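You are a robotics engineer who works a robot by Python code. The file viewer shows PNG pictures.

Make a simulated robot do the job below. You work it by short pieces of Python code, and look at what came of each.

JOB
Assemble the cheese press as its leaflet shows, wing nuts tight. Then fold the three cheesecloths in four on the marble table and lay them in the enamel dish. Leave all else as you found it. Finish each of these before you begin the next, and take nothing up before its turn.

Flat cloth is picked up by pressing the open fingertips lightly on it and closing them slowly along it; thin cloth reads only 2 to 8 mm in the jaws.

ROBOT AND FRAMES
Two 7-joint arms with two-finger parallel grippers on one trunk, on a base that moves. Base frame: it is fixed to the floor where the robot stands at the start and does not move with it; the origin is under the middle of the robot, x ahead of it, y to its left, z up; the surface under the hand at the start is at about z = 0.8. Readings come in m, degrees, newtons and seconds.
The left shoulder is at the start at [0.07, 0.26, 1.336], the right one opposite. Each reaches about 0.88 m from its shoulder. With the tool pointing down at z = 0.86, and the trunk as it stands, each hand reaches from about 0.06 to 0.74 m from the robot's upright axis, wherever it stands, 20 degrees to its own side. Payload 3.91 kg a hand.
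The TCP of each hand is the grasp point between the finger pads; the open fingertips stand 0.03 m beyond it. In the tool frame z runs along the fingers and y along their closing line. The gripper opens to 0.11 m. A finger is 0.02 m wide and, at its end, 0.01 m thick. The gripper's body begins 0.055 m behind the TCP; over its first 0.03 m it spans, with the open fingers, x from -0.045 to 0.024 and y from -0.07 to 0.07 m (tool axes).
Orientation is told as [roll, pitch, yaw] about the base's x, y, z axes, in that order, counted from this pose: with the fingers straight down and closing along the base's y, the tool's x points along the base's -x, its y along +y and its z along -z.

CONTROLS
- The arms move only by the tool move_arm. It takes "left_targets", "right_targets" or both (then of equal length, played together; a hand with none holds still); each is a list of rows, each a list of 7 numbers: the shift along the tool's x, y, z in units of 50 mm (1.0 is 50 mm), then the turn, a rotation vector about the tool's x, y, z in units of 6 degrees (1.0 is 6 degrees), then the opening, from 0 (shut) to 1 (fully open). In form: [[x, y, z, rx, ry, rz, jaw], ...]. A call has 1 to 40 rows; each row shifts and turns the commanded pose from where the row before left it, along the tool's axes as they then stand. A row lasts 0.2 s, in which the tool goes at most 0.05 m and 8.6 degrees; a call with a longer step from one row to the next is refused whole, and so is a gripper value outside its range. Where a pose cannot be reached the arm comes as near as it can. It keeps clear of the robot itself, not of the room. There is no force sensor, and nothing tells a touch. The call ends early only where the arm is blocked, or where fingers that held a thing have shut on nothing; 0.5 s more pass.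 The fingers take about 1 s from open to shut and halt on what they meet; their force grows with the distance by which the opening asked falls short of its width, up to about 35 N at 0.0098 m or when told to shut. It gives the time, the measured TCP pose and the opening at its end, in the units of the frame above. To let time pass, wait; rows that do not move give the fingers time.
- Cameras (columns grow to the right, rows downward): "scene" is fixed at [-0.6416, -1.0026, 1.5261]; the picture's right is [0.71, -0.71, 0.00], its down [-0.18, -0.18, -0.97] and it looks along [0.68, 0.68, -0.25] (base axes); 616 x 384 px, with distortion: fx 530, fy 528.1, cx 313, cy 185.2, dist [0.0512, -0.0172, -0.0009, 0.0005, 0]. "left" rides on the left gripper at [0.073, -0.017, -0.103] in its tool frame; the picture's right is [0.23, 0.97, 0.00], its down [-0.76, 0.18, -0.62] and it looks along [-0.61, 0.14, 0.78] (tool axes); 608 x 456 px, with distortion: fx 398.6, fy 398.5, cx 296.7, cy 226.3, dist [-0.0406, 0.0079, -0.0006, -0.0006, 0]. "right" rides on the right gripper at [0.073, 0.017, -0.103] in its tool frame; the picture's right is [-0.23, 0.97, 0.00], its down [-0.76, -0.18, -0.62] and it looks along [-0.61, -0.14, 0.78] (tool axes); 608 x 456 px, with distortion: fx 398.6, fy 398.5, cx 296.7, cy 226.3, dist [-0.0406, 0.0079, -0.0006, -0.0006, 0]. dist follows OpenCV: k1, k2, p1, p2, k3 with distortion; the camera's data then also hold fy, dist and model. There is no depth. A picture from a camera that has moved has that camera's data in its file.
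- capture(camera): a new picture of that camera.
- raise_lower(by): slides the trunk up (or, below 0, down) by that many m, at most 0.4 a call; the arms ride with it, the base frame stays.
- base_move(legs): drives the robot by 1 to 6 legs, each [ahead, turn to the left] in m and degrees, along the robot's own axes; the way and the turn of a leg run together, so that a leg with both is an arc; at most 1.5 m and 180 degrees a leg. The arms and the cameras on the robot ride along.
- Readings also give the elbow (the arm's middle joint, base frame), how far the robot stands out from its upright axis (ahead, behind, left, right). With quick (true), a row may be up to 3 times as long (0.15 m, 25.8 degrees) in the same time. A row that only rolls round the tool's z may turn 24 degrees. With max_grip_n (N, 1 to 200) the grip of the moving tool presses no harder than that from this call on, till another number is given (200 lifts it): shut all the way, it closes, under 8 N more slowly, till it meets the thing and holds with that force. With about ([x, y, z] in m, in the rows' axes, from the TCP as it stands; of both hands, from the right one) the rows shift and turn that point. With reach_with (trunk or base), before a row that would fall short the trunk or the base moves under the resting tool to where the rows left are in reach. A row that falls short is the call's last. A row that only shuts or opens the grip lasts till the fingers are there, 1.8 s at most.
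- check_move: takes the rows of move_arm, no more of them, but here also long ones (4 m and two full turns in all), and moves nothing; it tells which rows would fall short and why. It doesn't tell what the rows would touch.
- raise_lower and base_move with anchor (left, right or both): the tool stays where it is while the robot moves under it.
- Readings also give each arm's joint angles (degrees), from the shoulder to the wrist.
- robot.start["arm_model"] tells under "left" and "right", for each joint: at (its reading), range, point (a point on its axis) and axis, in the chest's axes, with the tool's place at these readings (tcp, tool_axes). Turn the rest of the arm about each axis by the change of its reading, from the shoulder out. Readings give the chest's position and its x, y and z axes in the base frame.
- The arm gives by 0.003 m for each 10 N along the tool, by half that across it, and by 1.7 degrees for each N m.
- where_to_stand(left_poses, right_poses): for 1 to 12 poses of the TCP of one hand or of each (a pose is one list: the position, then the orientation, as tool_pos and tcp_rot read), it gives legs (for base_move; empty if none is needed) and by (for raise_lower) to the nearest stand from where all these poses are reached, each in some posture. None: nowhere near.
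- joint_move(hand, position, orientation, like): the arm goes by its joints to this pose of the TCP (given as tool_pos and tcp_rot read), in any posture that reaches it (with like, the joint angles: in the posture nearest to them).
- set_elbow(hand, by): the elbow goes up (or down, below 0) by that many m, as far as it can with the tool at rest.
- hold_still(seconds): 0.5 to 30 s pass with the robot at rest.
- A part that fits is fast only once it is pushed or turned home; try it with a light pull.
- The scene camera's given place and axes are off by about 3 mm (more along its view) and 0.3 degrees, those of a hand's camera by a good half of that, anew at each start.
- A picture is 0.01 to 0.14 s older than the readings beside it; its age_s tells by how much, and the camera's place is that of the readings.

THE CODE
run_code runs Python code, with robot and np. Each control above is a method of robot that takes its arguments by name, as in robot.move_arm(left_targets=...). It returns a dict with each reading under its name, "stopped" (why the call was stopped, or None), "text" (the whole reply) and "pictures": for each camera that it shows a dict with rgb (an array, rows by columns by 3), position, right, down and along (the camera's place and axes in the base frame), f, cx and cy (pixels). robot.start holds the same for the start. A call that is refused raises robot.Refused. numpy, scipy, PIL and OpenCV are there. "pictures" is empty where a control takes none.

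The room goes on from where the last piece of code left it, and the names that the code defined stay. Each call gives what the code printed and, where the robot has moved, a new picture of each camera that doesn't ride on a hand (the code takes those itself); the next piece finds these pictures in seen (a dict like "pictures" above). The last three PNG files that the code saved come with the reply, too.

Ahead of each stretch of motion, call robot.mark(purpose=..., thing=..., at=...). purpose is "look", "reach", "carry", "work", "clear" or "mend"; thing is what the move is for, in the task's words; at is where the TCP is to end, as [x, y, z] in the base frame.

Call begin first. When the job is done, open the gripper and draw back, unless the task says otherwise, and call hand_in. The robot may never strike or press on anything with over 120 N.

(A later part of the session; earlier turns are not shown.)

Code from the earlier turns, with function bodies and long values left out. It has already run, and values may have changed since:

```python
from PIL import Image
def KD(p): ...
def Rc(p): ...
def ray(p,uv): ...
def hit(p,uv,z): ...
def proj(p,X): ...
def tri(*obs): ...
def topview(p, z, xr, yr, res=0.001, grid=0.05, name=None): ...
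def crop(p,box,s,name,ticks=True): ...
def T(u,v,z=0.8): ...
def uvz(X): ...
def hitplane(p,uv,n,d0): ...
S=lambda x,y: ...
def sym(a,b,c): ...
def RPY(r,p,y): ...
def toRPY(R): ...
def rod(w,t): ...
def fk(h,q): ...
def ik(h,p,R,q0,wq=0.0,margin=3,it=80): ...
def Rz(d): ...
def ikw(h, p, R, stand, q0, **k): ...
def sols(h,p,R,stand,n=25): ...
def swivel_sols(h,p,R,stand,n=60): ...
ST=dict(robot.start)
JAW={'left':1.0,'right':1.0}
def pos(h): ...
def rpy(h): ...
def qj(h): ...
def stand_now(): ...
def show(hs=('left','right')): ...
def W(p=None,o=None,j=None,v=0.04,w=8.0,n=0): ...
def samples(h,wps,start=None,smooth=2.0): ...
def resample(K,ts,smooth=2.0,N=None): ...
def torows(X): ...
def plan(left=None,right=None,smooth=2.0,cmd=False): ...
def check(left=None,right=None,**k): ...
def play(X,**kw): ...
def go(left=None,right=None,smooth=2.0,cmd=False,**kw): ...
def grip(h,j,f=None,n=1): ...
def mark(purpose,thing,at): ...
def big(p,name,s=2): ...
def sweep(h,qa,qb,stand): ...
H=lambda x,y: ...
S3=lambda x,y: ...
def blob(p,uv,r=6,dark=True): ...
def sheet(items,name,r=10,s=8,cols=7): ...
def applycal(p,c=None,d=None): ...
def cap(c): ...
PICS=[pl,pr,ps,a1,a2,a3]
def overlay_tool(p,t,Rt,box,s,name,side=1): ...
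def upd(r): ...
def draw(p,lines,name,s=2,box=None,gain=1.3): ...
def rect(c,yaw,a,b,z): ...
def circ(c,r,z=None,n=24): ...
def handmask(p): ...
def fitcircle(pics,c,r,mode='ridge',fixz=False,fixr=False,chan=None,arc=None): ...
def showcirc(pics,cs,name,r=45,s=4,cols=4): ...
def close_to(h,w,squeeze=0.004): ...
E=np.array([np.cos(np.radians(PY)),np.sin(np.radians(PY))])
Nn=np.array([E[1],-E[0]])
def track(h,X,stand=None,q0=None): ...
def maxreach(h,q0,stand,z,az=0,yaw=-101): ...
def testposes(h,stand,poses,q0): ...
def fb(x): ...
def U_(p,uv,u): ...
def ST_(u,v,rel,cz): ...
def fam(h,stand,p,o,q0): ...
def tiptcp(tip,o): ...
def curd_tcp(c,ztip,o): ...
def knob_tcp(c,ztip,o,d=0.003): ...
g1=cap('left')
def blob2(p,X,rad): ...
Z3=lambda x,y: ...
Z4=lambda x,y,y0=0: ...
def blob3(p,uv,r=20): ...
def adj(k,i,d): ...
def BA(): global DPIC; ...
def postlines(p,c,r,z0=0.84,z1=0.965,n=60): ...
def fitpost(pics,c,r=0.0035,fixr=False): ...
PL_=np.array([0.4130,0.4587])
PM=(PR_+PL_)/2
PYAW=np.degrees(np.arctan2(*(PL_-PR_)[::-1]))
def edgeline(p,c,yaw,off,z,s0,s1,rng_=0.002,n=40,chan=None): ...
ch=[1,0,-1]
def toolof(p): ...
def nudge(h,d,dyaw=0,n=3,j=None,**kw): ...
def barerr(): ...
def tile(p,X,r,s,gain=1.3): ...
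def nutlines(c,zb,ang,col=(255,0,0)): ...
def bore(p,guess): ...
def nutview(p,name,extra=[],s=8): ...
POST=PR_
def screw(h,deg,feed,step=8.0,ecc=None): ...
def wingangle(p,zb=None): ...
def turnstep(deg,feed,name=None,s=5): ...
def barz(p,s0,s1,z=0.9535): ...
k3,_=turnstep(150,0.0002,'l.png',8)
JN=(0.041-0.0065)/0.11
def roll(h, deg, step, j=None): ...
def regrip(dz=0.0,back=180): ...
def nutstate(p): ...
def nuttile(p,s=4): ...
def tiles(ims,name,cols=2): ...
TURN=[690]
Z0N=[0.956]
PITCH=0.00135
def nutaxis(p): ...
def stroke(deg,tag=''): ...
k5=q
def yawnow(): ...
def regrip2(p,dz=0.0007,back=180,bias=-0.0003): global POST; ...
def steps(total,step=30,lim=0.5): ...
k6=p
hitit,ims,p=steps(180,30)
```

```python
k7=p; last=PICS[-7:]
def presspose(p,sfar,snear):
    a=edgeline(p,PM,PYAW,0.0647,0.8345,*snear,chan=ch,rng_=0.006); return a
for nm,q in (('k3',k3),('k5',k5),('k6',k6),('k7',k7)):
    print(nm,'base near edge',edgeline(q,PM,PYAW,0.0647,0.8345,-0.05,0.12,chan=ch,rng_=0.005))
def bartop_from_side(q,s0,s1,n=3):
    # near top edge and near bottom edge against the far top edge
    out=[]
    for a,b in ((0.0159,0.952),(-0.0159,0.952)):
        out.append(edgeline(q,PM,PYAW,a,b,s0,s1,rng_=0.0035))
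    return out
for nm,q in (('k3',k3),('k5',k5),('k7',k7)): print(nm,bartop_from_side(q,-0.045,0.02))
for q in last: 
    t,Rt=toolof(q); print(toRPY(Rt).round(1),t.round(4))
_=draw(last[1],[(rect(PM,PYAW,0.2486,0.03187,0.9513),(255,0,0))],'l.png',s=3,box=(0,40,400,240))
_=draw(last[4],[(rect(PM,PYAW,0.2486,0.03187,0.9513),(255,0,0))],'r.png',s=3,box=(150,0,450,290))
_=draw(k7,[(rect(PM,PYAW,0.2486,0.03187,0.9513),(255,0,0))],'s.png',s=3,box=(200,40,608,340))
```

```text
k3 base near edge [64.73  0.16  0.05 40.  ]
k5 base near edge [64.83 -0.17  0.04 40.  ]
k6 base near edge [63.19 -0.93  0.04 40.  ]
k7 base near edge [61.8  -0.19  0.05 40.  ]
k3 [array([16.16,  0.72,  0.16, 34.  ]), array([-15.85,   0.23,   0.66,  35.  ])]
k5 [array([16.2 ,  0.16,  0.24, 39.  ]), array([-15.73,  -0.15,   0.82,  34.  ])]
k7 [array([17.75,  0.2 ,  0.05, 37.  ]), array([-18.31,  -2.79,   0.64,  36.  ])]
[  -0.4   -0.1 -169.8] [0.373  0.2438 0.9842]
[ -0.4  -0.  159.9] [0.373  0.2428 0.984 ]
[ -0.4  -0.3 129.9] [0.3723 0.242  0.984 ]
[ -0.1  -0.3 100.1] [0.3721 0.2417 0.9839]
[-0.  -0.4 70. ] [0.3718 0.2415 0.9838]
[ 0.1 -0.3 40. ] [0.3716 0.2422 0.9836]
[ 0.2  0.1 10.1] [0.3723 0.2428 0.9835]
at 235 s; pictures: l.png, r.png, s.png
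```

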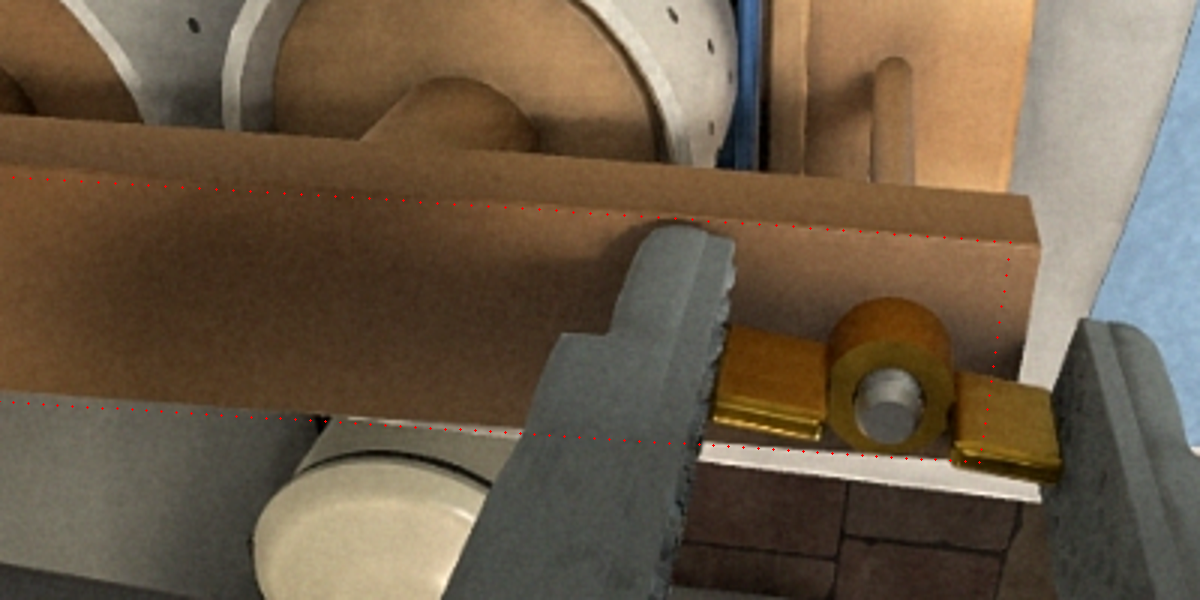

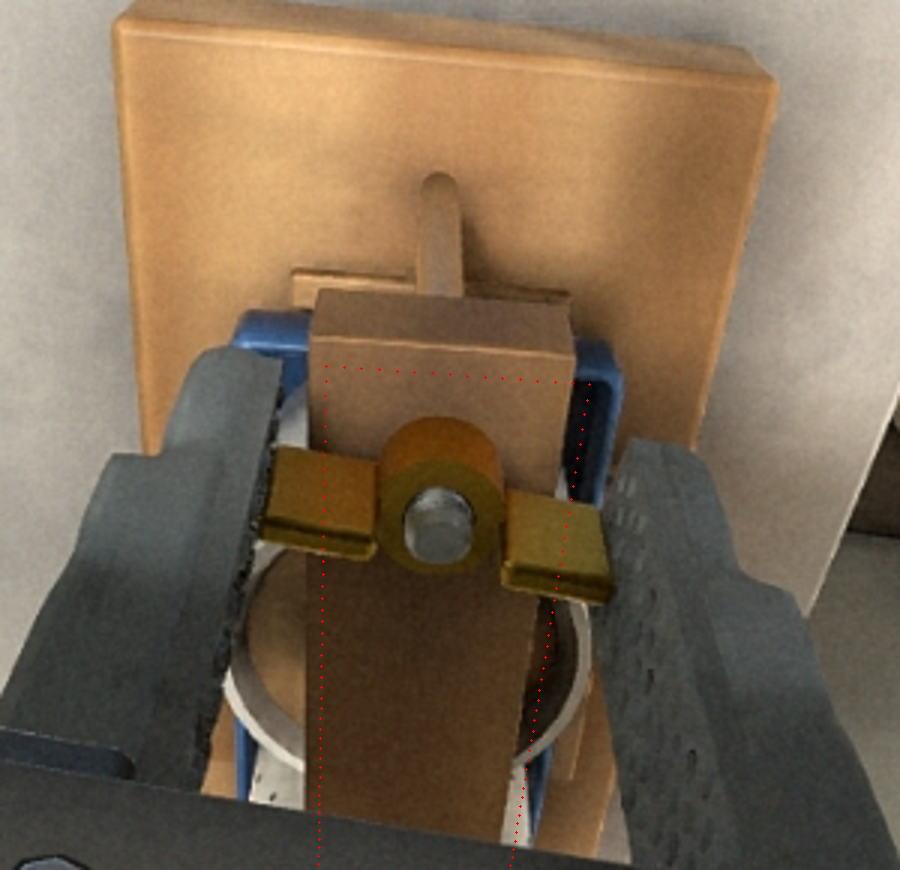

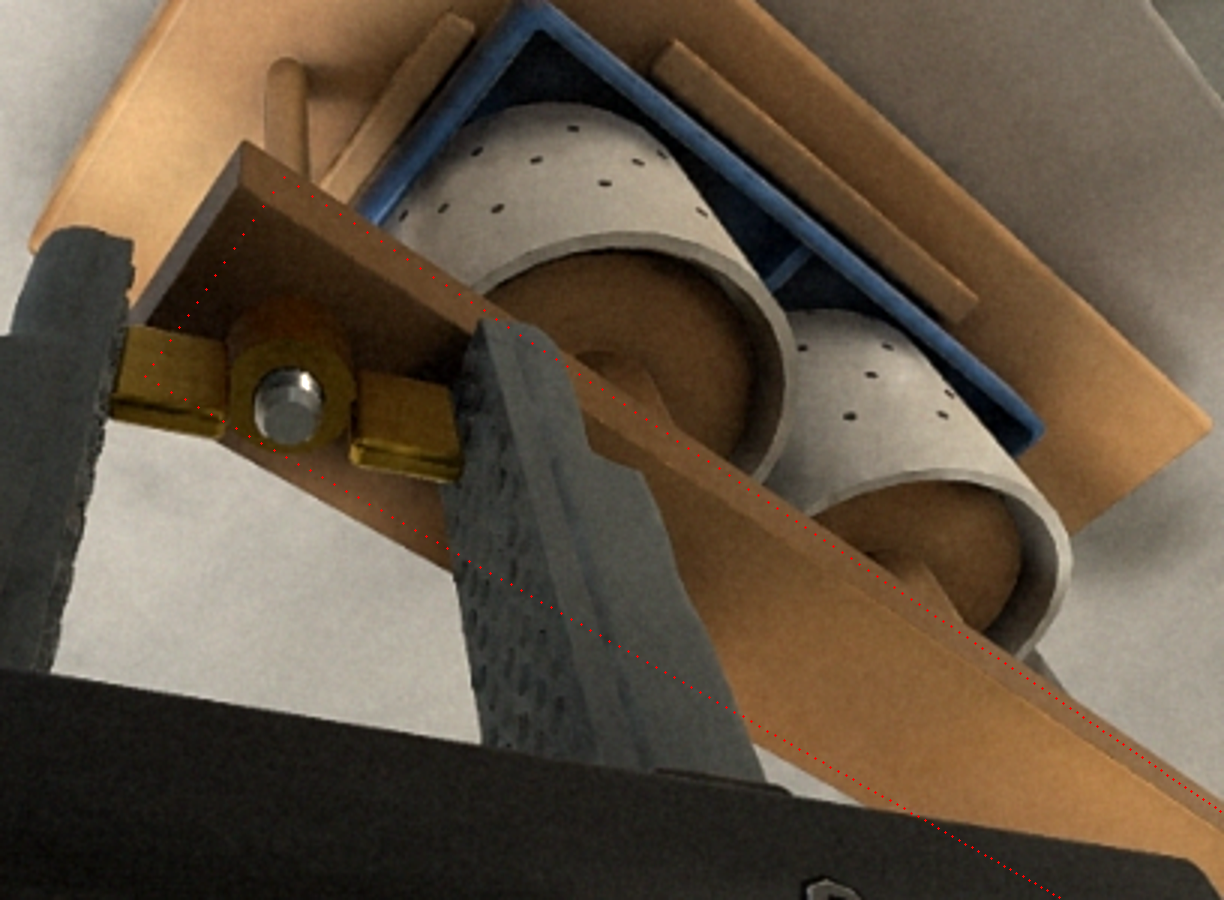

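```python
Fv=-Nn
for nm,q in (('k3',k3),('k5',k5),('k6',k6),('k7',k7)):
    b=edgeline(q,PM,PYAW,0.0647,0.8345,-0.05,0.12,chan=ch,rng_=0.005); out=[]
    for s0,s1 in ((-0.098,-0.085),(-0.03,-0.012)):
        sm=(s0+s1)/2; lat=(b[0]-64.73)/1000+np.radians(b[1]-0.12)*sm
        e=edgeline(q,PM,PYAW,-0.0159+lat,0.953,s0,s1,rng_=0.004,n=12,chan=[0,0,1]); off=e[0]/1000+np.radians(e[1])*sm
        X=np.r_[PM+sm*E+off*Fv,0.953]; d=X-q['position']; n_=np.r_[Fv,0]
        lam=(n_@np.r_[PM,0]+(-0.0159+lat)-n_@q['position'])/(n_@d); Y=q['position']+lam*d
        out.append((round((Y[:2]-PM)@E,3),round(Y[2],4)))
    print(nm,out)
```

```text
k3 [(np.float64(-0.091), np.float64(0.9524)), (np.float64(-0.021), np.float64(0.9525))]
k5 [(np.float64(-0.091), np.float64(0.9524)), (np.float64(-0.018), np.float64(0.9501))]
k6 [(np.float64(-0.091), np.float64(0.9525)), (np.float64(-0.015), np.float64(0.9466))]
k7 [(np.float64(-0.091), np.float64(0.9529)), (np.float64(-0.019), np.float64(0.951))]
at 235 s; pictures: none, as the robot has not moved
```

```python
ims=[]
for q,cor in ((k3,H(1206,352)),(k7,H(1208,364))):
    b=edgeline(q,PM,PYAW,0.0647,0.8345,-0.05,0.12,chan=ch,rng_=0.005); al=(hit(q,cor,0.835)[:2]-PM)@E-0.1345
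    c=PM+(b[0]-64.73)/1000*Fv+al*E; y=PYAW+b[1]-0.12; print(c,y)
    ims.append(draw(q,[(rect(c,y,0.2486,0.03187,0.9525),(255,0,0)),(rect(c,y,0.2486,0.03187,0.936),(0,255,0))],None,s=3,box=(220,60,608,340)))
Image.fromarray(ims[0]).save('l.png'); Image.fromarray(ims[1]).save('r.png')
```

```text
[0.39193439 0.35010464] 79.06245410616935
[0.39454042 0.34815585] 78.71245410616936
at 235 s; pictures: l.png, r.png
```

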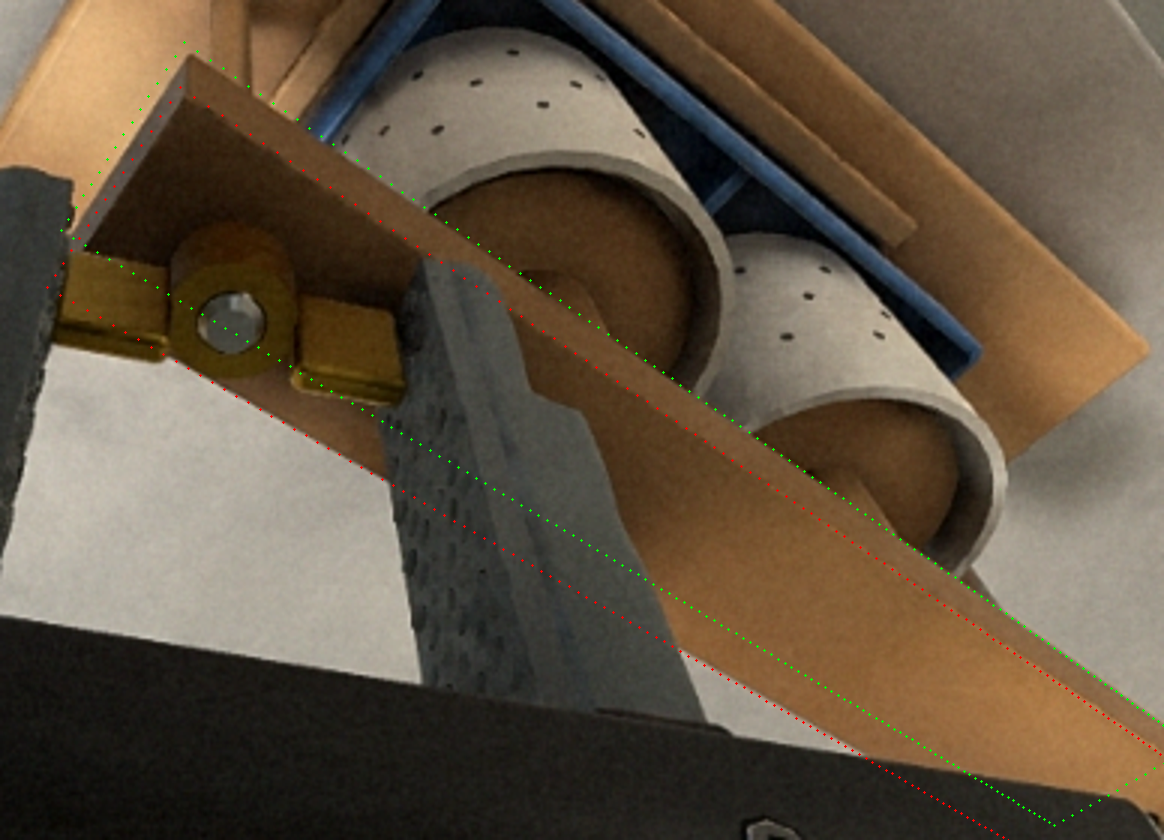

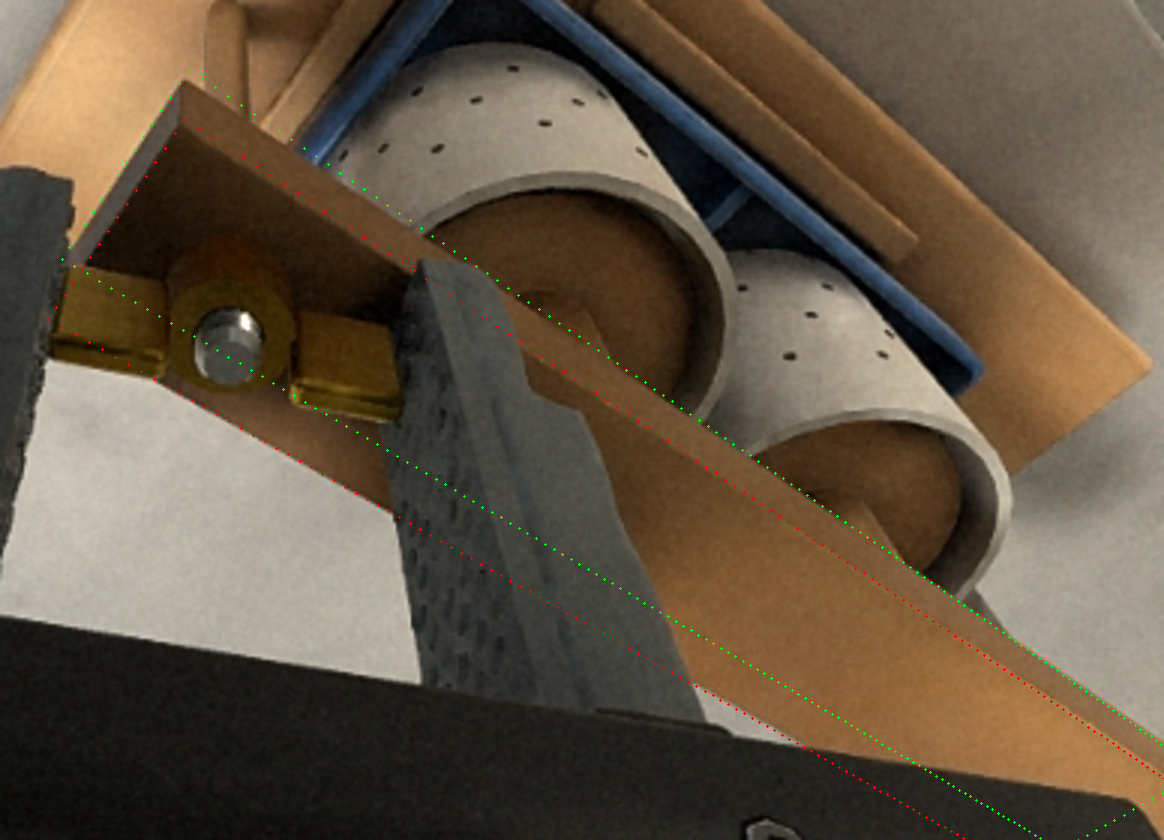

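```python
zh=0.9512+0.0118
print(hit(k7,(296.7,172.0),zh).round(4),hit(k7,(296.0,180.3),0.9685).round(4),toolof(k7)[0].round(4))
def regrip3(axis,zt,back=180,bias=-0.0003):
    global POST
    POST=np.array(axis[:2])
    upd(robot.move_arm(left_targets=[[0,0,0,0,0,0,0.53]]+[[0,0,0,0,0,-back/8/6,0.53]]*8)); JAW['left']=0.53
    y,t,q=yawnow(); Rt=toolof(q)[1]
    d=np.r_[POST-t[:2],zt-t[2]]-Rt@np.array([bias,0,0]); print('centre by',(d*1000).round(1)); dl=Rt.T@d/0.05
    upd(robot.move_arm(left_targets=[[*map(float,dl),0,0,0,0.45],[0,0,0,0,0,0,0.39],[0,0,0,0,0,0,JN]])); JAW['left']=JN
ax=(hit(k7,(296.7,172.0),zh)+hit(k7,(296.0,180.3),0.9685))/2
regrip3(ax,0.9847); hitit,ims,p=steps(180,30)
tiles(ims,'l.png',3); big(p,'r.png')
```

```text
[0.3733 0.2431 0.963 ] [0.3735 0.2429 0.9685] [0.3723 0.2428 0.9835]
centre by [ 1.2 -0.6  0.4]
  turn 1440 lag 0.22 dz 0.18 w 0.0411 J7 -8.7 tcp-post [0.2 0.3]
  turn 1470 lag -0.10 dz 0.11 w 0.0411 J7 -39.0 tcp-post [0.4 0.5]
  turn 1500 lag -0.12 dz -0.16 w 0.0411 J7 -68.7 tcp-post [0.4 0.5]
  turn 1530 lag 0.02 dz -0.18 w 0.0411 J7 -98.8 tcp-post [0.3 0.8]
  turn 1560 lag 0.01 dz -0.21 w 0.0411 J7 -128.6 tcp-post [0.6 0.6]
  turn 1590 lag -0.16 dz -0.18 w 0.0411 J7 -159.2 tcp-post [1.  0.5]
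at 245 s; pictures: scene, l.png, r.png
```

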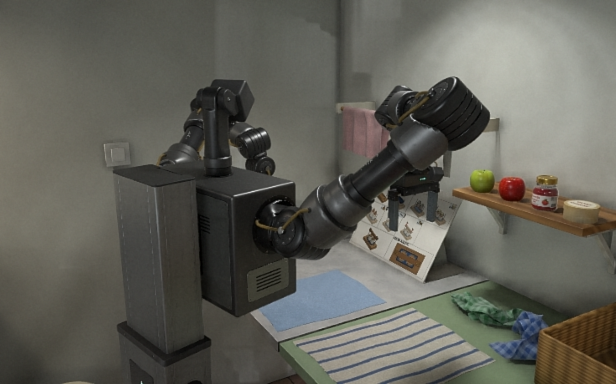

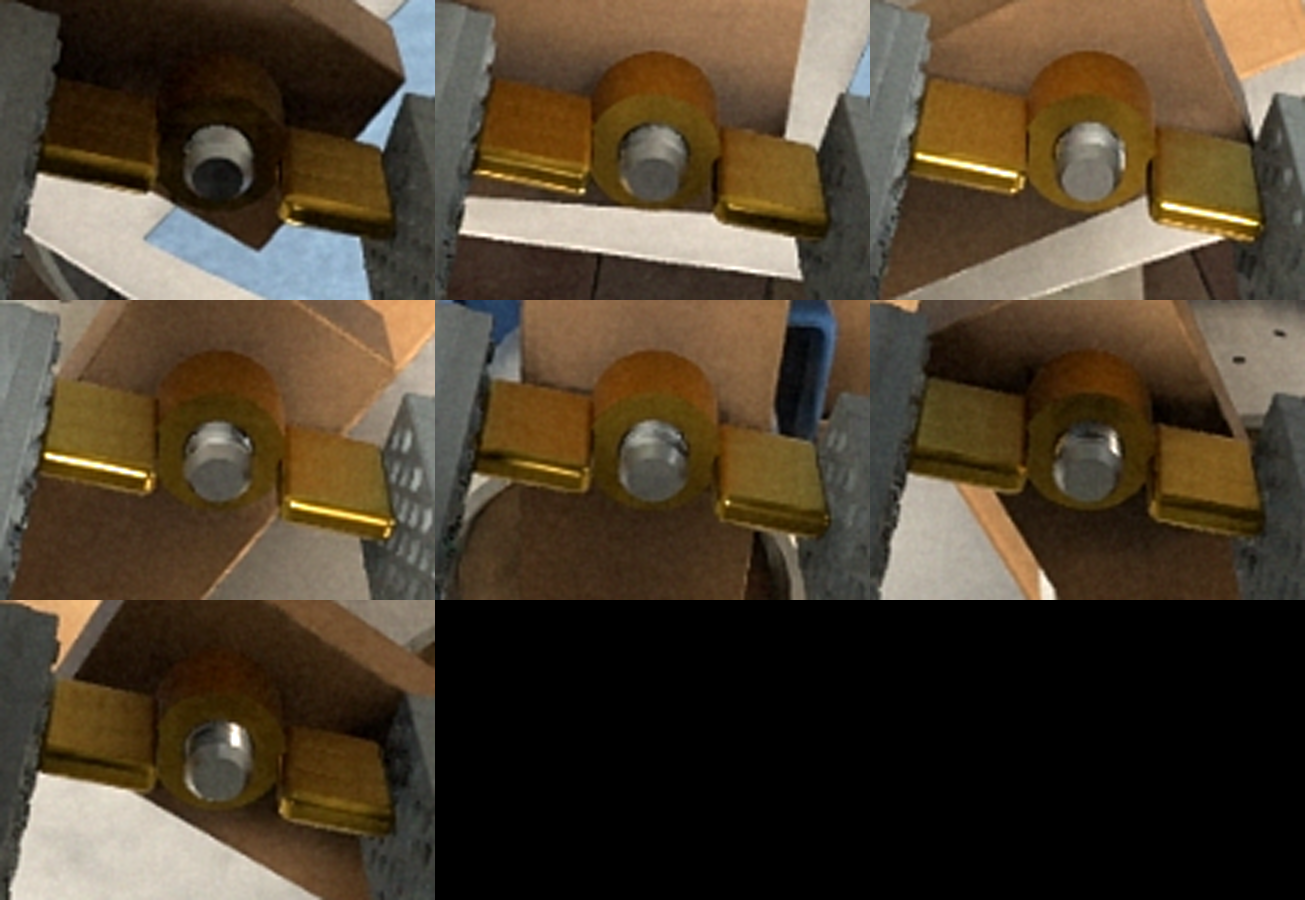

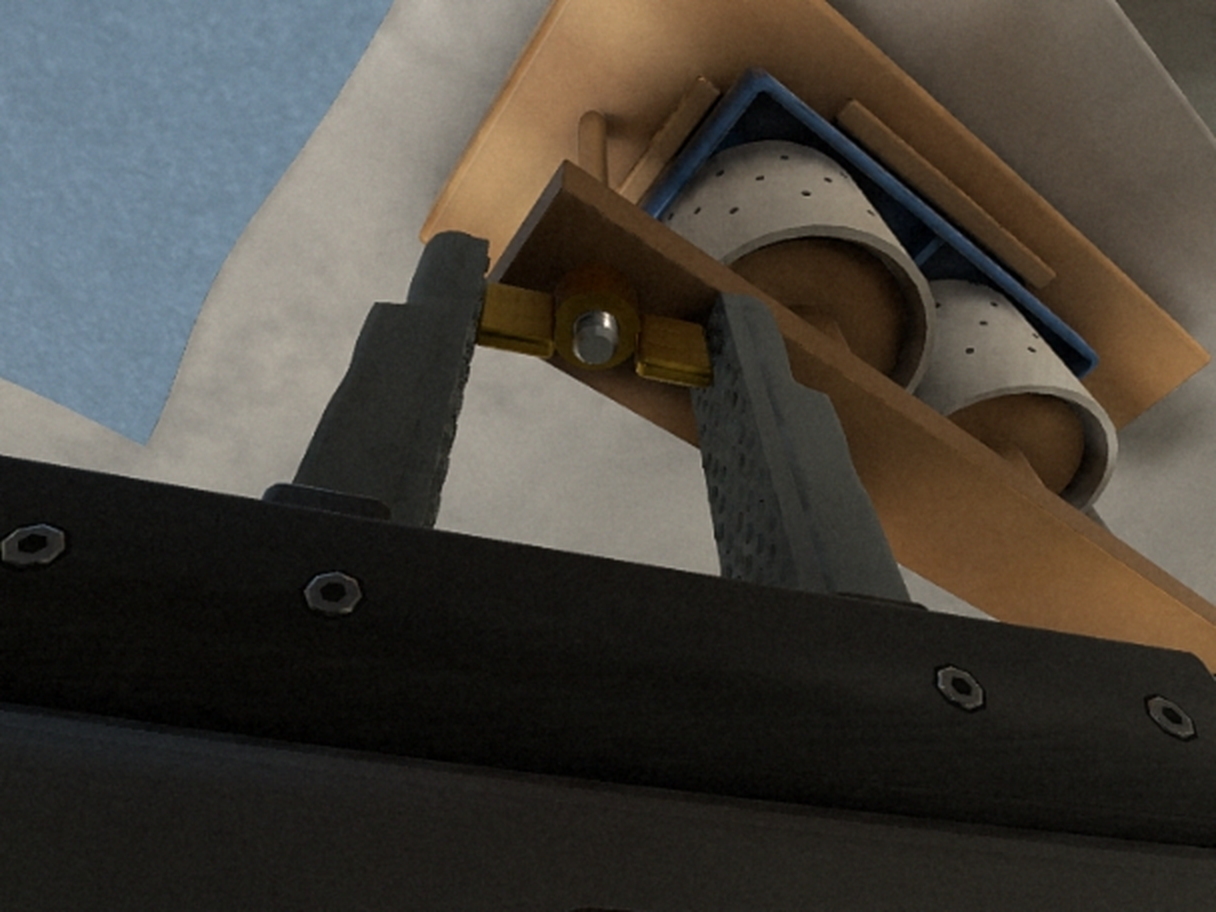

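```python
k8=p; last=PICS[-7:]
ims=[]
for q,cor in ((k8,H(1211,357)),):
    b=edgeline(q,PM,PYAW,0.0647,0.8345,-0.05,0.12,chan=ch,rng_=0.005); al=(hit(q,cor,0.835)[:2]-PM)@E-0.1345
    c=PM+(b[0]-64.73)/1000*Fv+al*E; y=PYAW+b[1]-0.12; print(c,y)
    ims.append(draw(q,[(rect(c,y,0.2486,0.03187,0.9525),(255,0,0)),(rect(c,y,0.2486,0.03187,0.936),(0,255,0))],'l.png',s=3,box=(220,60,608,340)))
def barfit(q,c,y,segs):
    for s0,s1,off,z in segs:
        e=edgeline(q,c,y,off,z,s0,s1,rng_=0.004,n=14); sm=(s0+s1)/2; o=e[0]/1000+np.radians(e[1])*sm
        Ee=np.array([np.cos(np.radians(y)),np.sin(np.radians(y))]); Ff=np.array([-Ee[1],Ee[0]])
        X=np.r_[c+sm*Ee+o*Ff,z]; d=X-q['position']; n_=np.r_[Ff,0]; lam=(n_@np.r_[c,0]+off-n_@q['position'])/(n_@d); Y=q['position']+lam*d
        print('   s',round((Y[:2]-c)@Ee,3),'off',off,'z',round(Y[2],4),e[2])
for nm,q in (('k3',k3),('k7',k7),('k8',k8)):
    b=edgeline(q,PM,PYAW,0.0647,0.8345,-0.05,0.12,chan=ch,rng_=0.005); cc=PM+(b[0]-64.73)/1000*Fv; yy=PYAW+b[1]-0.12; print(nm)
    barfit(q,cc,yy,[(-0.096,-0.082,-0.0159,0.9525),(-0.045,-0.028,-0.0159,0.9525),(0.04,0.06,0.0159,0.936)])
_=draw(last[1],[(rect(c,y,0.2486,0.03187,0.9525),(255,0,0))],'r.png',s=3,box=(0,40,400,240))
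```

```text
[0.39439537 0.34803853] 78.67245410616935
k3
   s -0.089 off -0.0159 z 0.9524 0.03
   s -0.036 off -0.0159 z 0.9517 1.59
   s 0.055 off 0.0159 z 0.9324 0.28
k7
   s -0.089 off -0.0159 z 0.9529 0.02
   s -0.037 off -0.0159 z 0.9531 0.2
   s 0.053 off 0.0159 z 0.934 0.21
k8
   s -0.089 off -0.0159 z 0.9525 0.01
   s -0.035 off -0.0159 z 0.9508 1.29
   s 0.051 off 0.0159 z 0.9351 0.19
at 245 s; pictures: l.png, r.png
```

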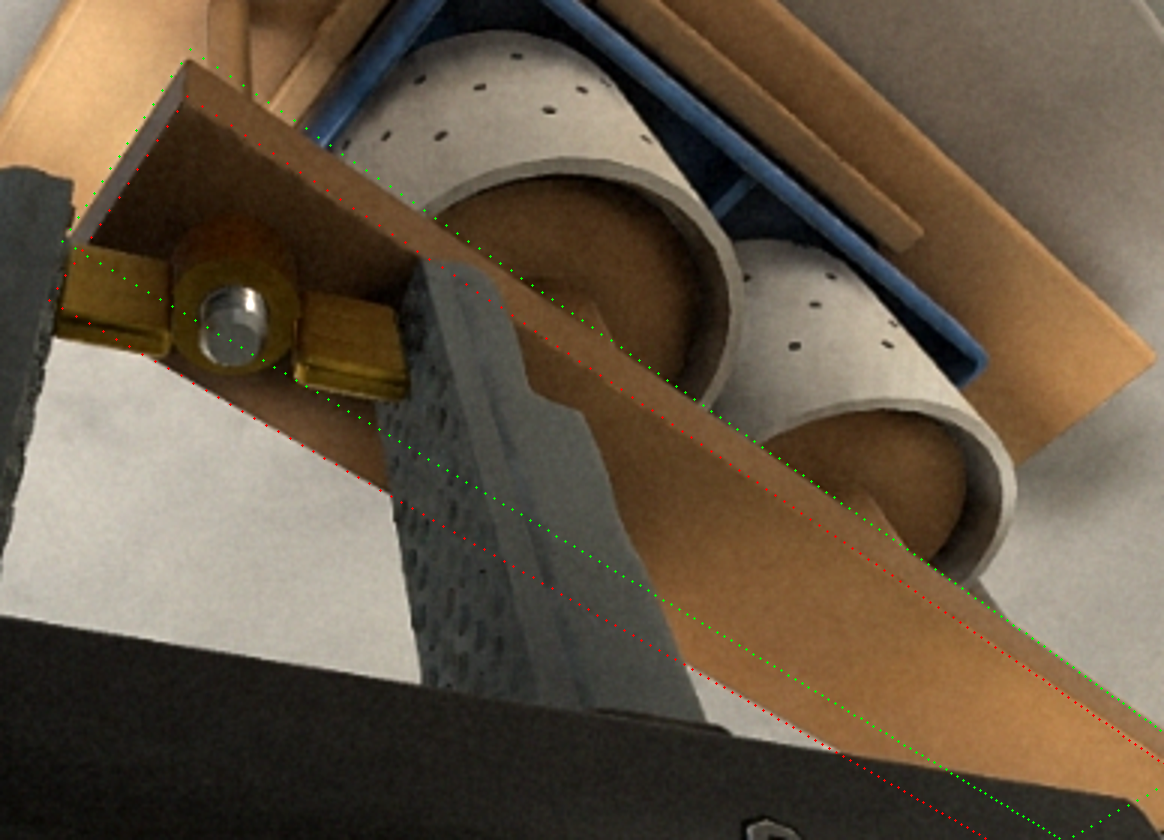

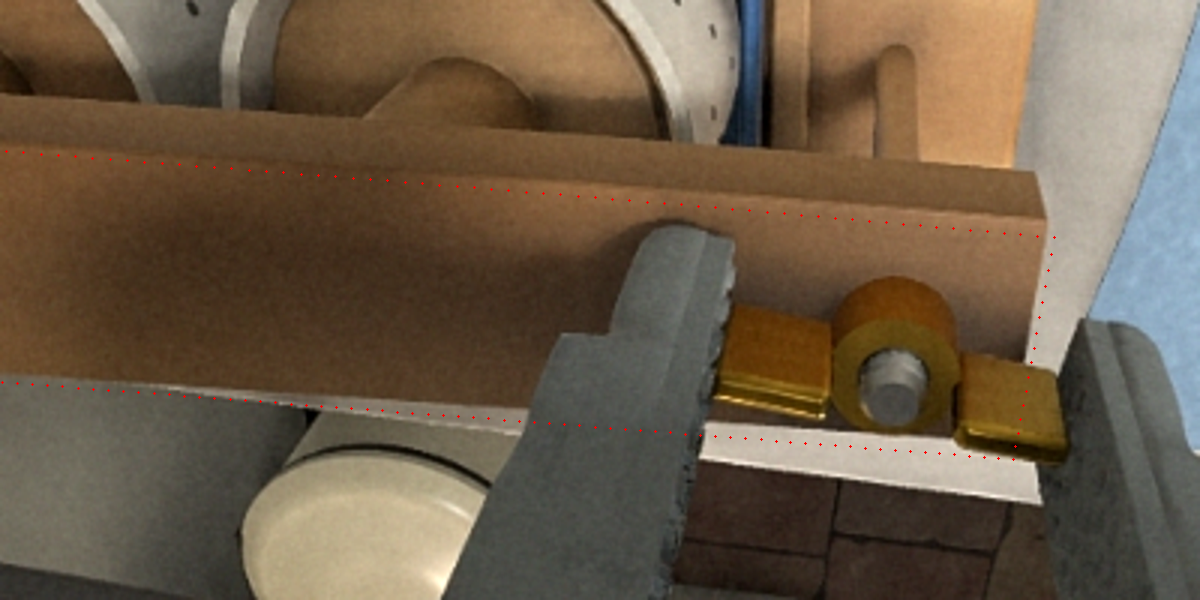

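```python
TURN_R=TURN[0]; AXR=hit(k8,(297.3,173.0),0.9685); print(AXR.round(4)); YAW_R=rpy('left')[2]
N2=hit(g1,(73.7,94),0.8118); oN=[0,30,11-180]
def nut_tcp(c,zb,o):   # lowest fingertip corner 1.5 mm above the nut's foot, 1 mm short of its axis
    Rt=RPY(*o); az=np.radians(o[2]+180); cor=np.array([c[0]-0.001*np.cos(az),c[1]-0.001*np.sin(az),zb+0.002])
    return cor-Rt@np.array([-0.01,0,0.03])
gN=nut_tcp(N2,0.8,oN); print(uvz(gN))
stt=ST_(-0.028,0.124,-13,1.156)
for p_ in (gN,gN+[0,0,0.055],gN+[0,0,0.07]-0.03*RPY(*oN)[:,2]): print(fam('left',stt,p_,oN,[95,65,-125,50,-35,10,-70]))
def bodycorners(t,o):
    Rt=RPY(*o); return np.array([uvz(t+Rt@np.array([x,y,z])) for x in(-0.045,0.024) for y in(-0.07,0.07) for z in(-0.055,-0.085)]+[uvz(t+Rt@np.array([x,y,z])) for x in(0.065,0.105) for y in(-0.035,0.0) for z in(-0.10,-0.135)])
B=bodycorners(gN,oN); print('body max u',B[:,0].max(),'max v',B[:,1].max(),'lowest',B[B[:,2].argmin()])
```

```text
[0.373  0.243  0.9685]
[0.6677 0.8361 0.833 ]
ok [85, 63, -125, 31, -34, 20, -61] elbow [0.36 0.64 1.12] J5 [0.55 0.75 1.05]
ok [97, 66, -127, 36, -43, 17, -66] elbow [0.35 0.65 1.16] J5 [0.55 0.76 1.11]
ok [108, 70, -127, 45, -51, 9, -70] elbow [0.32 0.67 1.19] J5 [0.54 0.76 1.16]
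body max u 0.7045 max v 0.896 lowest [0.5772 0.8699 0.8581]
at 245 s; pictures: none, as the robot has not moved
```

```python
oN=[0,30,16-180]; gN=nut_tcp(N2,0.8,oN); B=bodycorners(gN,oN); print('max v',B[:,1].max())
mark('clear','first wing nut',[0.40,0.25,1.04])
grip('left',0.53)
t=pos('left'); wp=[W(t+[0,0,0.035],[0,0,10],v=0.025),W(t+[0.04,0.0,0.055],[0,0,45],j=0.40)]
if check(left=wp):
    go(left=wp); show(['left']); m1=cap('left'); big(m1,'l.png')
    mark('reach','second wing nut',gN)
    r=upd(robot.base_move(legs=[[0,25],[0.11,0],[0.06,-53]])); show(); print(uvz([*ST['chest position']]))
```

```text
max v 0.8921
8 rows: every row is in reach
t 248.7 stopped None base [-0.0014, -0.0027, 0.2] chest z 1.1556
  left [0.4133 0.2438 1.0394] [ 0.   0.  45.1] w 0.0439 q [ 132.    36.2 -115.8  130.1  -68.9   25.7 -133.9] elbow uvz [0.02 0.57 1.36]
t 253.7 stopped None base [0.16, 0.0466, -28.2] chest z 1.1556
  left [0.6381 0.0637 1.0396] [ 0.1 -0.3 16.6] w 0.0439 q [ 131.9   36.  -115.6  130.2  -69.2   25.6 -133.8] elbow uvz [0.39 0.5  1.36]
  right [ 0.3207 -0.416   1.1494] [-0.1 -0.2 51.1] w 0.1102 q [ 159.5   46.2 -127.2  130.1  -76.    44.8   84.7] elbow uvz [ 0.04 -0.42  1.41]
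[-0.0236  0.1293  1.1556]
at 254 s; pictures: scene, l.png
```

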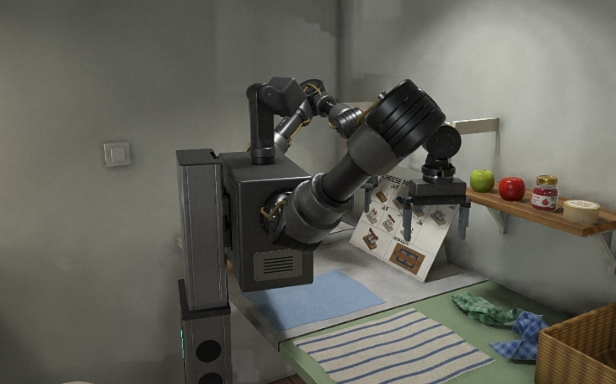

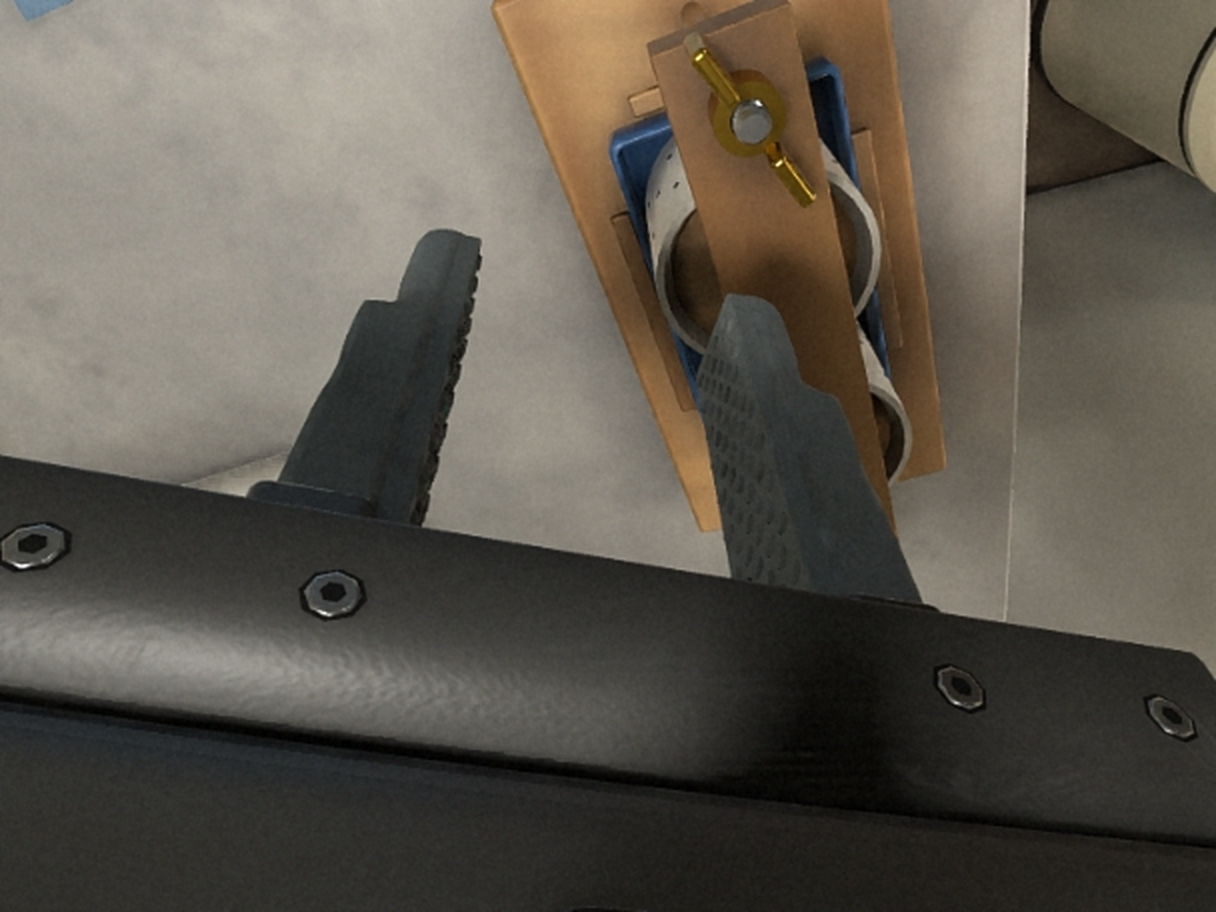

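```python
oN=[0,30,196]; pre=gN+[0,0,0.05]-0.025*RPY(*oN)[:,2]
wp=[W(T(0.47,0.47,0.92),[0,6,95]),W(T(0.53,0.64,0.905),[0,18,165]),W(pre,oN,j=0.30,v=0.03)]
ok=check(left=wp+[W(gN),W(gN+[0,0,0.055])])
X=plan(left=wp)
for x,a in zip(X['left'][::2],track('left',X['left'][::2])): 
    B=bodycorners(x[:3],x[3:6]); print(uvz(x).round(2),a[0].round(0),round(a[1],4),uvz(a[2][3]).round(2),uvz(a[2][4]).round(2),B[:,0].max().round(2),B[:,1].max().round(3))
```

```text
32 rows: every row is in reach
[0.43 0.27 1.04] [ 132.   36. -116.  130.  -69.   26. -134.] 0.0 [0.39 0.5  1.36] [0.4  0.28 1.3 ] 0.51 0.353
[0.44 0.29 1.03] [ 131.   39. -117.  131.  -70.   24. -129.] 0.0 [0.39 0.52 1.35] [0.41 0.3  1.29] 0.52 0.373
[0.44 0.33 1.  ] [ 130.   46. -121.  131.  -71.   21. -121.] 0.0 [0.38 0.56 1.32] [0.42 0.34 1.27] 0.53 0.408
[0.45 0.37 0.98] [ 128.   53. -124.  130.  -72.   17. -113.] 0.0 [0.37 0.6  1.3 ] [0.43 0.38 1.24] 0.53 0.439
[0.46 0.41 0.96] [ 127.   60. -127.  128.  -72.   13. -107.] 0.0 [0.35 0.63 1.27] [0.44 0.42 1.22] 0.53 0.464
[0.47 0.45 0.93] [ 126.   67. -129.  125.  -73.    9. -101.] 0.0 [0.33 0.66 1.24] [0.45 0.47 1.2 ] 0.54 0.514
[0.48 0.49 0.92] [ 127.   73. -131.  120.  -73.    7.  -95.] 0.0 [0.3  0.69 1.22] [0.45 0.51 1.18] 0.55 0.568
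[0.49 0.52 0.92] [ 128.   79. -131.  116.  -74.    5.  -89.] 0.0 [0.27 0.7  1.2 ] [0.45 0.55 1.18] 0.57 0.615
[0.5  0.56 0.91] [ 129.   83. -131.  111.  -74.    2.  -82.] 0.0 [0.25 0.71 1.18] [0.45 0.59 1.17] 0.59 0.654
[0.52 0.6  0.91] [ 130.   86. -131.  107.  -74.   -2.  -74.] 0.0 [0.24 0.72 1.17] [0.45 0.62 1.17] 0.6 0.685
[0.53 0.64 0.91] [ 130.   88. -131.  102.  -73.   -6.  -66.] 0.0 [0.23 0.72 1.16] [0.45 0.65 1.16] 0.6 0.71
[0.56 0.68 0.9 ] [ 129.   86. -132.   92.  -68.   -7.  -66.] 0.0001 [0.24 0.72 1.17] [0.47 0.68 1.16] 0.62 0.753
[0.59 0.73 0.9 ] [ 125.   83. -134.   80.  -61.   -4.  -65.] 0.0001 [0.26 0.71 1.18] [0.49 0.71 1.15] 0.65 0.8
[0.62 0.78 0.9 ] [ 119.   77. -135.   67.  -53.    0.  -63.] 0.0001 [0.29 0.7  1.19] [0.51 0.73 1.14] 0.67 0.844
[0.65 0.82 0.9 ] [ 111.   71. -136.   52.  -46.    7.  -58.] 0.0 [0.32 0.68 1.19] [0.54 0.75 1.13] 0.69 0.88
at 254 s; pictures: scene
```

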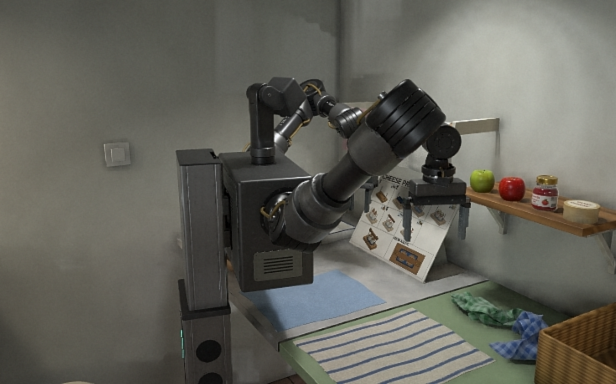

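```python
go(left=wp); show(['left']); m2p=cap('left')
b=fitcircle([m2p],N2,0.00425,mode='out',fixz=True,fixr=True,chan=[1,0.5,-0.5]); print(b.round(4),N2.round(4))
_=draw(m2p,nutlines(b,0.8,1.5)+[([T(0.5,0.905),T(0.76,0.905)],(255,0,0))],'l.png',gain=1.6)
```

```text
t 259.9 stopped None base [0.1599, 0.0467, -28.2] chest z 1.1553
  left [0.9992 0.5457 0.9043] [   0.1   30.1 -164. ] w 0.034 q [ 104.2   71.1 -124.4   47.9  -49.2    4.8  -62.9] elbow uvz [0.33 0.67 1.17]
[1.0182 0.5516 0.8118 0.0042] [1.0185 0.5512 0.8118]
at 260 s; pictures: scene, l.png
```

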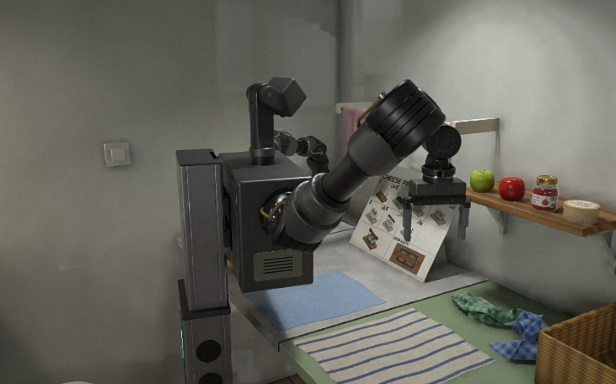

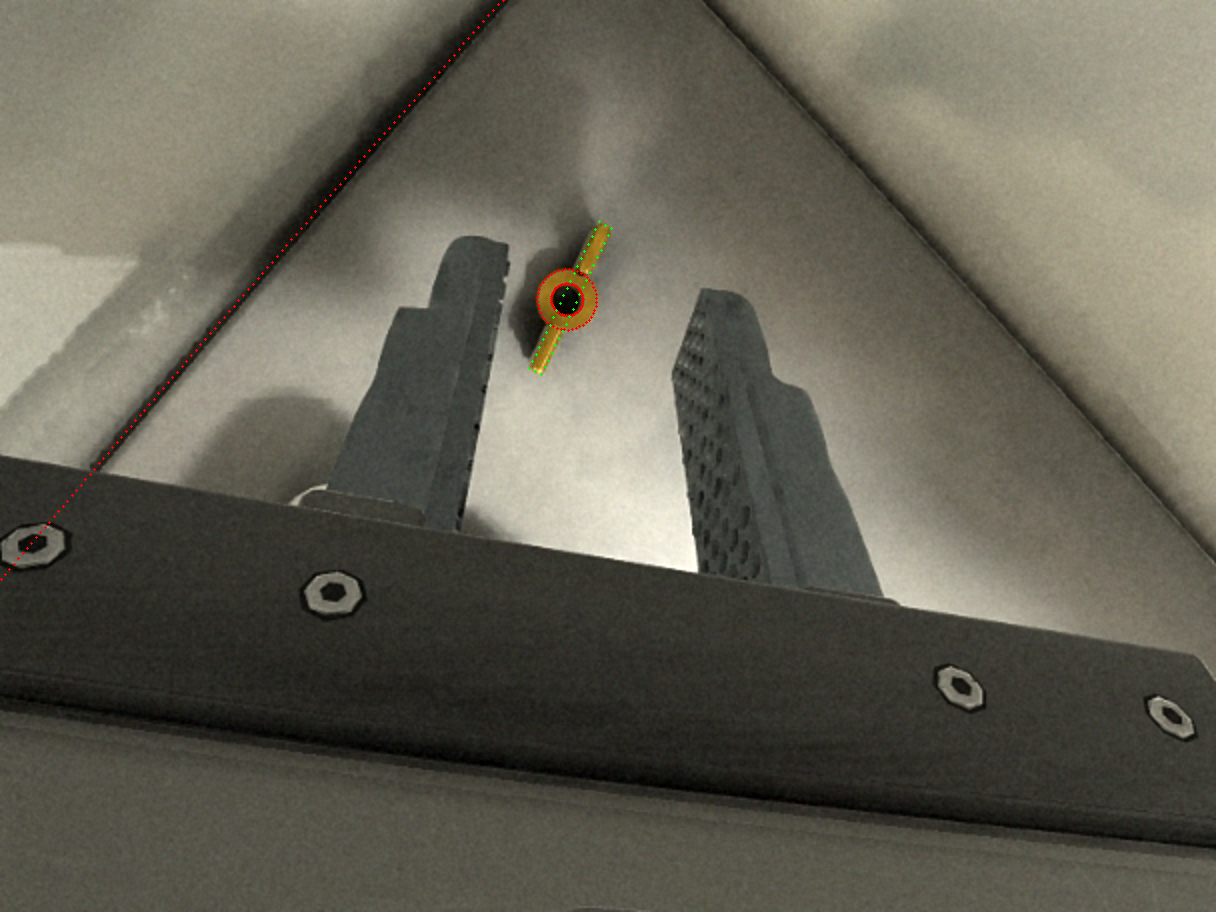

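```python
gN=nut_tcp(b,0.8,oN)
go(left=[W(gN+[0,0,0.025],oN,v=0.025),W(gN,v=0.012)]); show(['left'])
r=upd(robot.move_arm(left_targets=[[0,0,0,0,0,0,j] for j in (0.22,0.16,0.095)])); JAW['left']=0.095; print(r['left_width'])
n1=cap('left'); tN2,RN2=toolof(n1)
b=fitcircle([n1],[*b[:2],0.8118],0.00425,mode='out',fixz=True,fixr=True,chan=[1,0.5,-0.5]); NIH2=RN2.T@(b[:3]-tN2); print(NIH2.round(4))
a=draw(n1,nutlines(b,0.8,1.5),None,s=5,box=(230,90,370,230),gain=1.6)
mark('carry','second wing nut',[*PL_,0.99])
wp=[W(gN+[0,0,0.058],oN,v=0.025),W(T(0.56,0.74,0.91)),W(T(0.43,0.62,0.96),[0,30,165])]
if r['left_width']>0.0135 and check(left=wp): go(left=wp)
show(['left']); n2=cap('left'); t,Rt=toolof(n2); c=t+Rt@NIH2
Image.fromarray(np.hstack([a,draw(n2,nutlines(c,c[2]-0.0118,1.5+toRPY(Rt)[2]-toRPY(RN2)[2]),None,s=5,box=(230,90,370,230),gain=1.3)])).save('l.png')
```

```text
t 262.2 stopped None base [0.1599, 0.0467, -28.2] chest z 1.1552
  left [1.0116 0.5492 0.833 ] [   0.   30. -164.] w 0.034 q [  87.1   65.3 -122.7   36.9  -37.5   12.8  -58.1] elbow uvz [0.36 0.65 1.13]
0.0146
[-0.0044 -0.0017  0.0225]
13 rows: every row is in reach
t 266.7 stopped None base [0.1599, 0.0467, -28.2] chest z 1.1558
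  left [0.726  0.4028 0.9604] [  0.1  30.  165.1] w 0.0143 q [ 96.2 107.9 -83.7 131.3 -76.  -11.1 -55. ] elbow uvz [0.1  0.75 1.15]
at 267 s; pictures: scene, l.png
```

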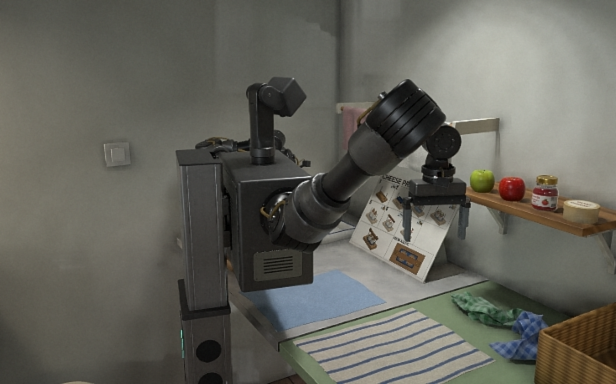

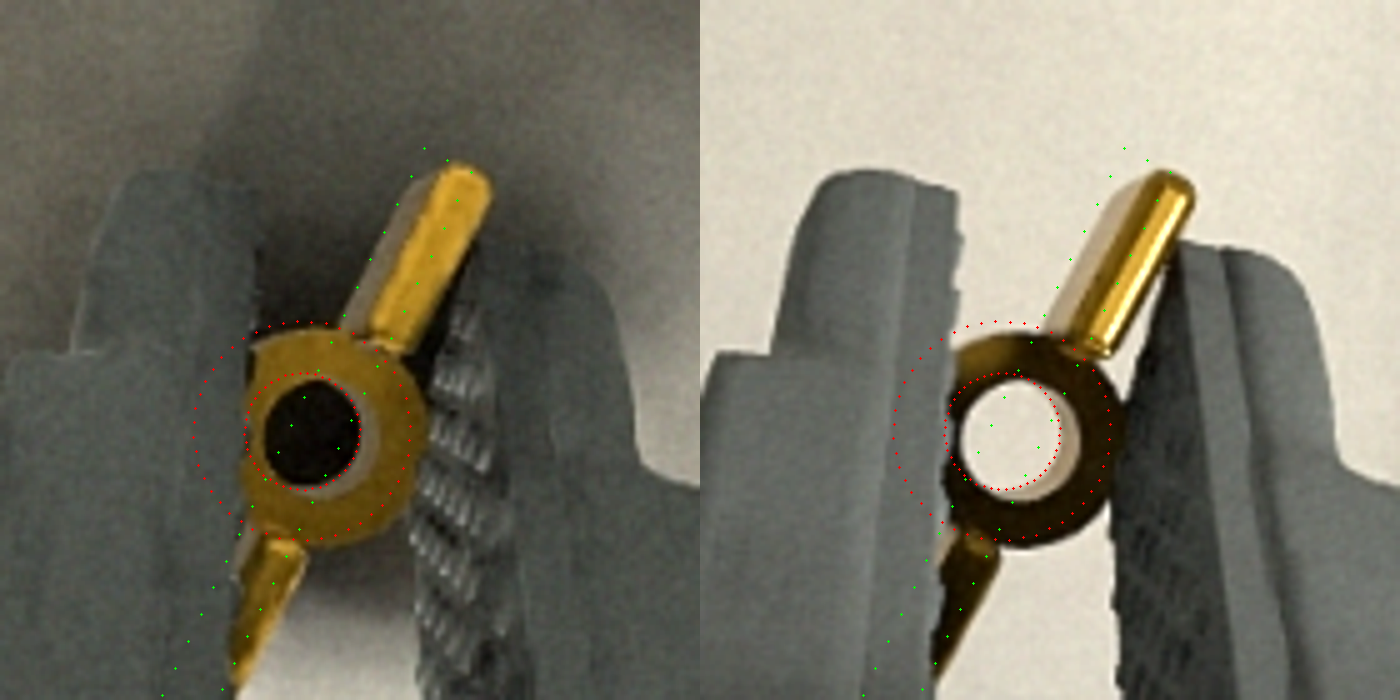

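```python
t,Rt=toolof(n2); zc=(t+Rt@NIH2)[2]
cT=hit(n2,(293.6,177.8),zc); cB=hit(n2,(290.8,176.0),zc-0.0118); print('bore top/bottom',cT.round(4),cB.round(4)); NIH2=Rt.T@(cT-t); NAX=Rt.T@(cT-cB); NAX/=np.linalg.norm(NAX); print(NIH2.round(4),(Rt@NAX).round(3))
r=upd(robot.base_move(legs=[[-0.06,53]],anchor='left')); show(); print(uvz(ST['chest position']))
# left post after the press crept
PY2=78.67; E2=np.array([np.cos(np.radians(PY2)),np.sin(np.radians(PY2))]); PR2=AXR[:2].copy(); PL2=PR2+0.216*E2; print(PL2)
for yaw in (100,120,140):
    o=[0,30,yaw]; tc=np.r_[PL2,0.9685+0.0118+0.008]-RPY(*o)@NIH2
    print(yaw,fam('left',stand_now(),tc,o,qj('left')))
```

```text
bore top/bottom [0.7331 0.4014 0.9385] [0.7333 0.4012 0.9267]
[-0.0048 -0.0003  0.0223] [-0.017  0.018  1.   ]
t 275.1 stopped None base [0.1049, 0.0485, 23.4] chest z 1.1544
  left [0.7347 0.3891 0.9604] [  0.1  29.8 163.7] w 0.0143 q [ 94.   12.1 -89.9  62.8 -63.3  -2.6 -79.1] elbow uvz [0.08 0.64 1.18]
  right [ 0.5646 -0.1126  1.1493] [ -0.2  -0.1 102.8] w 0.1102 q [ 159.1   46.4 -126.3  129.9  -76.9   44.9   84.4] elbow uvz [ 0.39 -0.17  1.41]
[-0.0802  0.1164  1.1544]
[0.41545332 0.4547491 ]
100 ok [100, 55, -85, 115, -75, 30, -125] elbow [-0.18  0.74  1.2 ] J5 [0.04 0.68 1.24]
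120 ok [98, 60, -81, 124, -71, 21, -102] elbow [-0.21  0.74  1.19] J5 [0.   0.67 1.24]
140 ok [97, 61, -78, 132, -71, 10, -77] elbow [-0.22  0.74  1.19] J5 [-0.02  0.64  1.24]
at 275 s; pictures: scene
```

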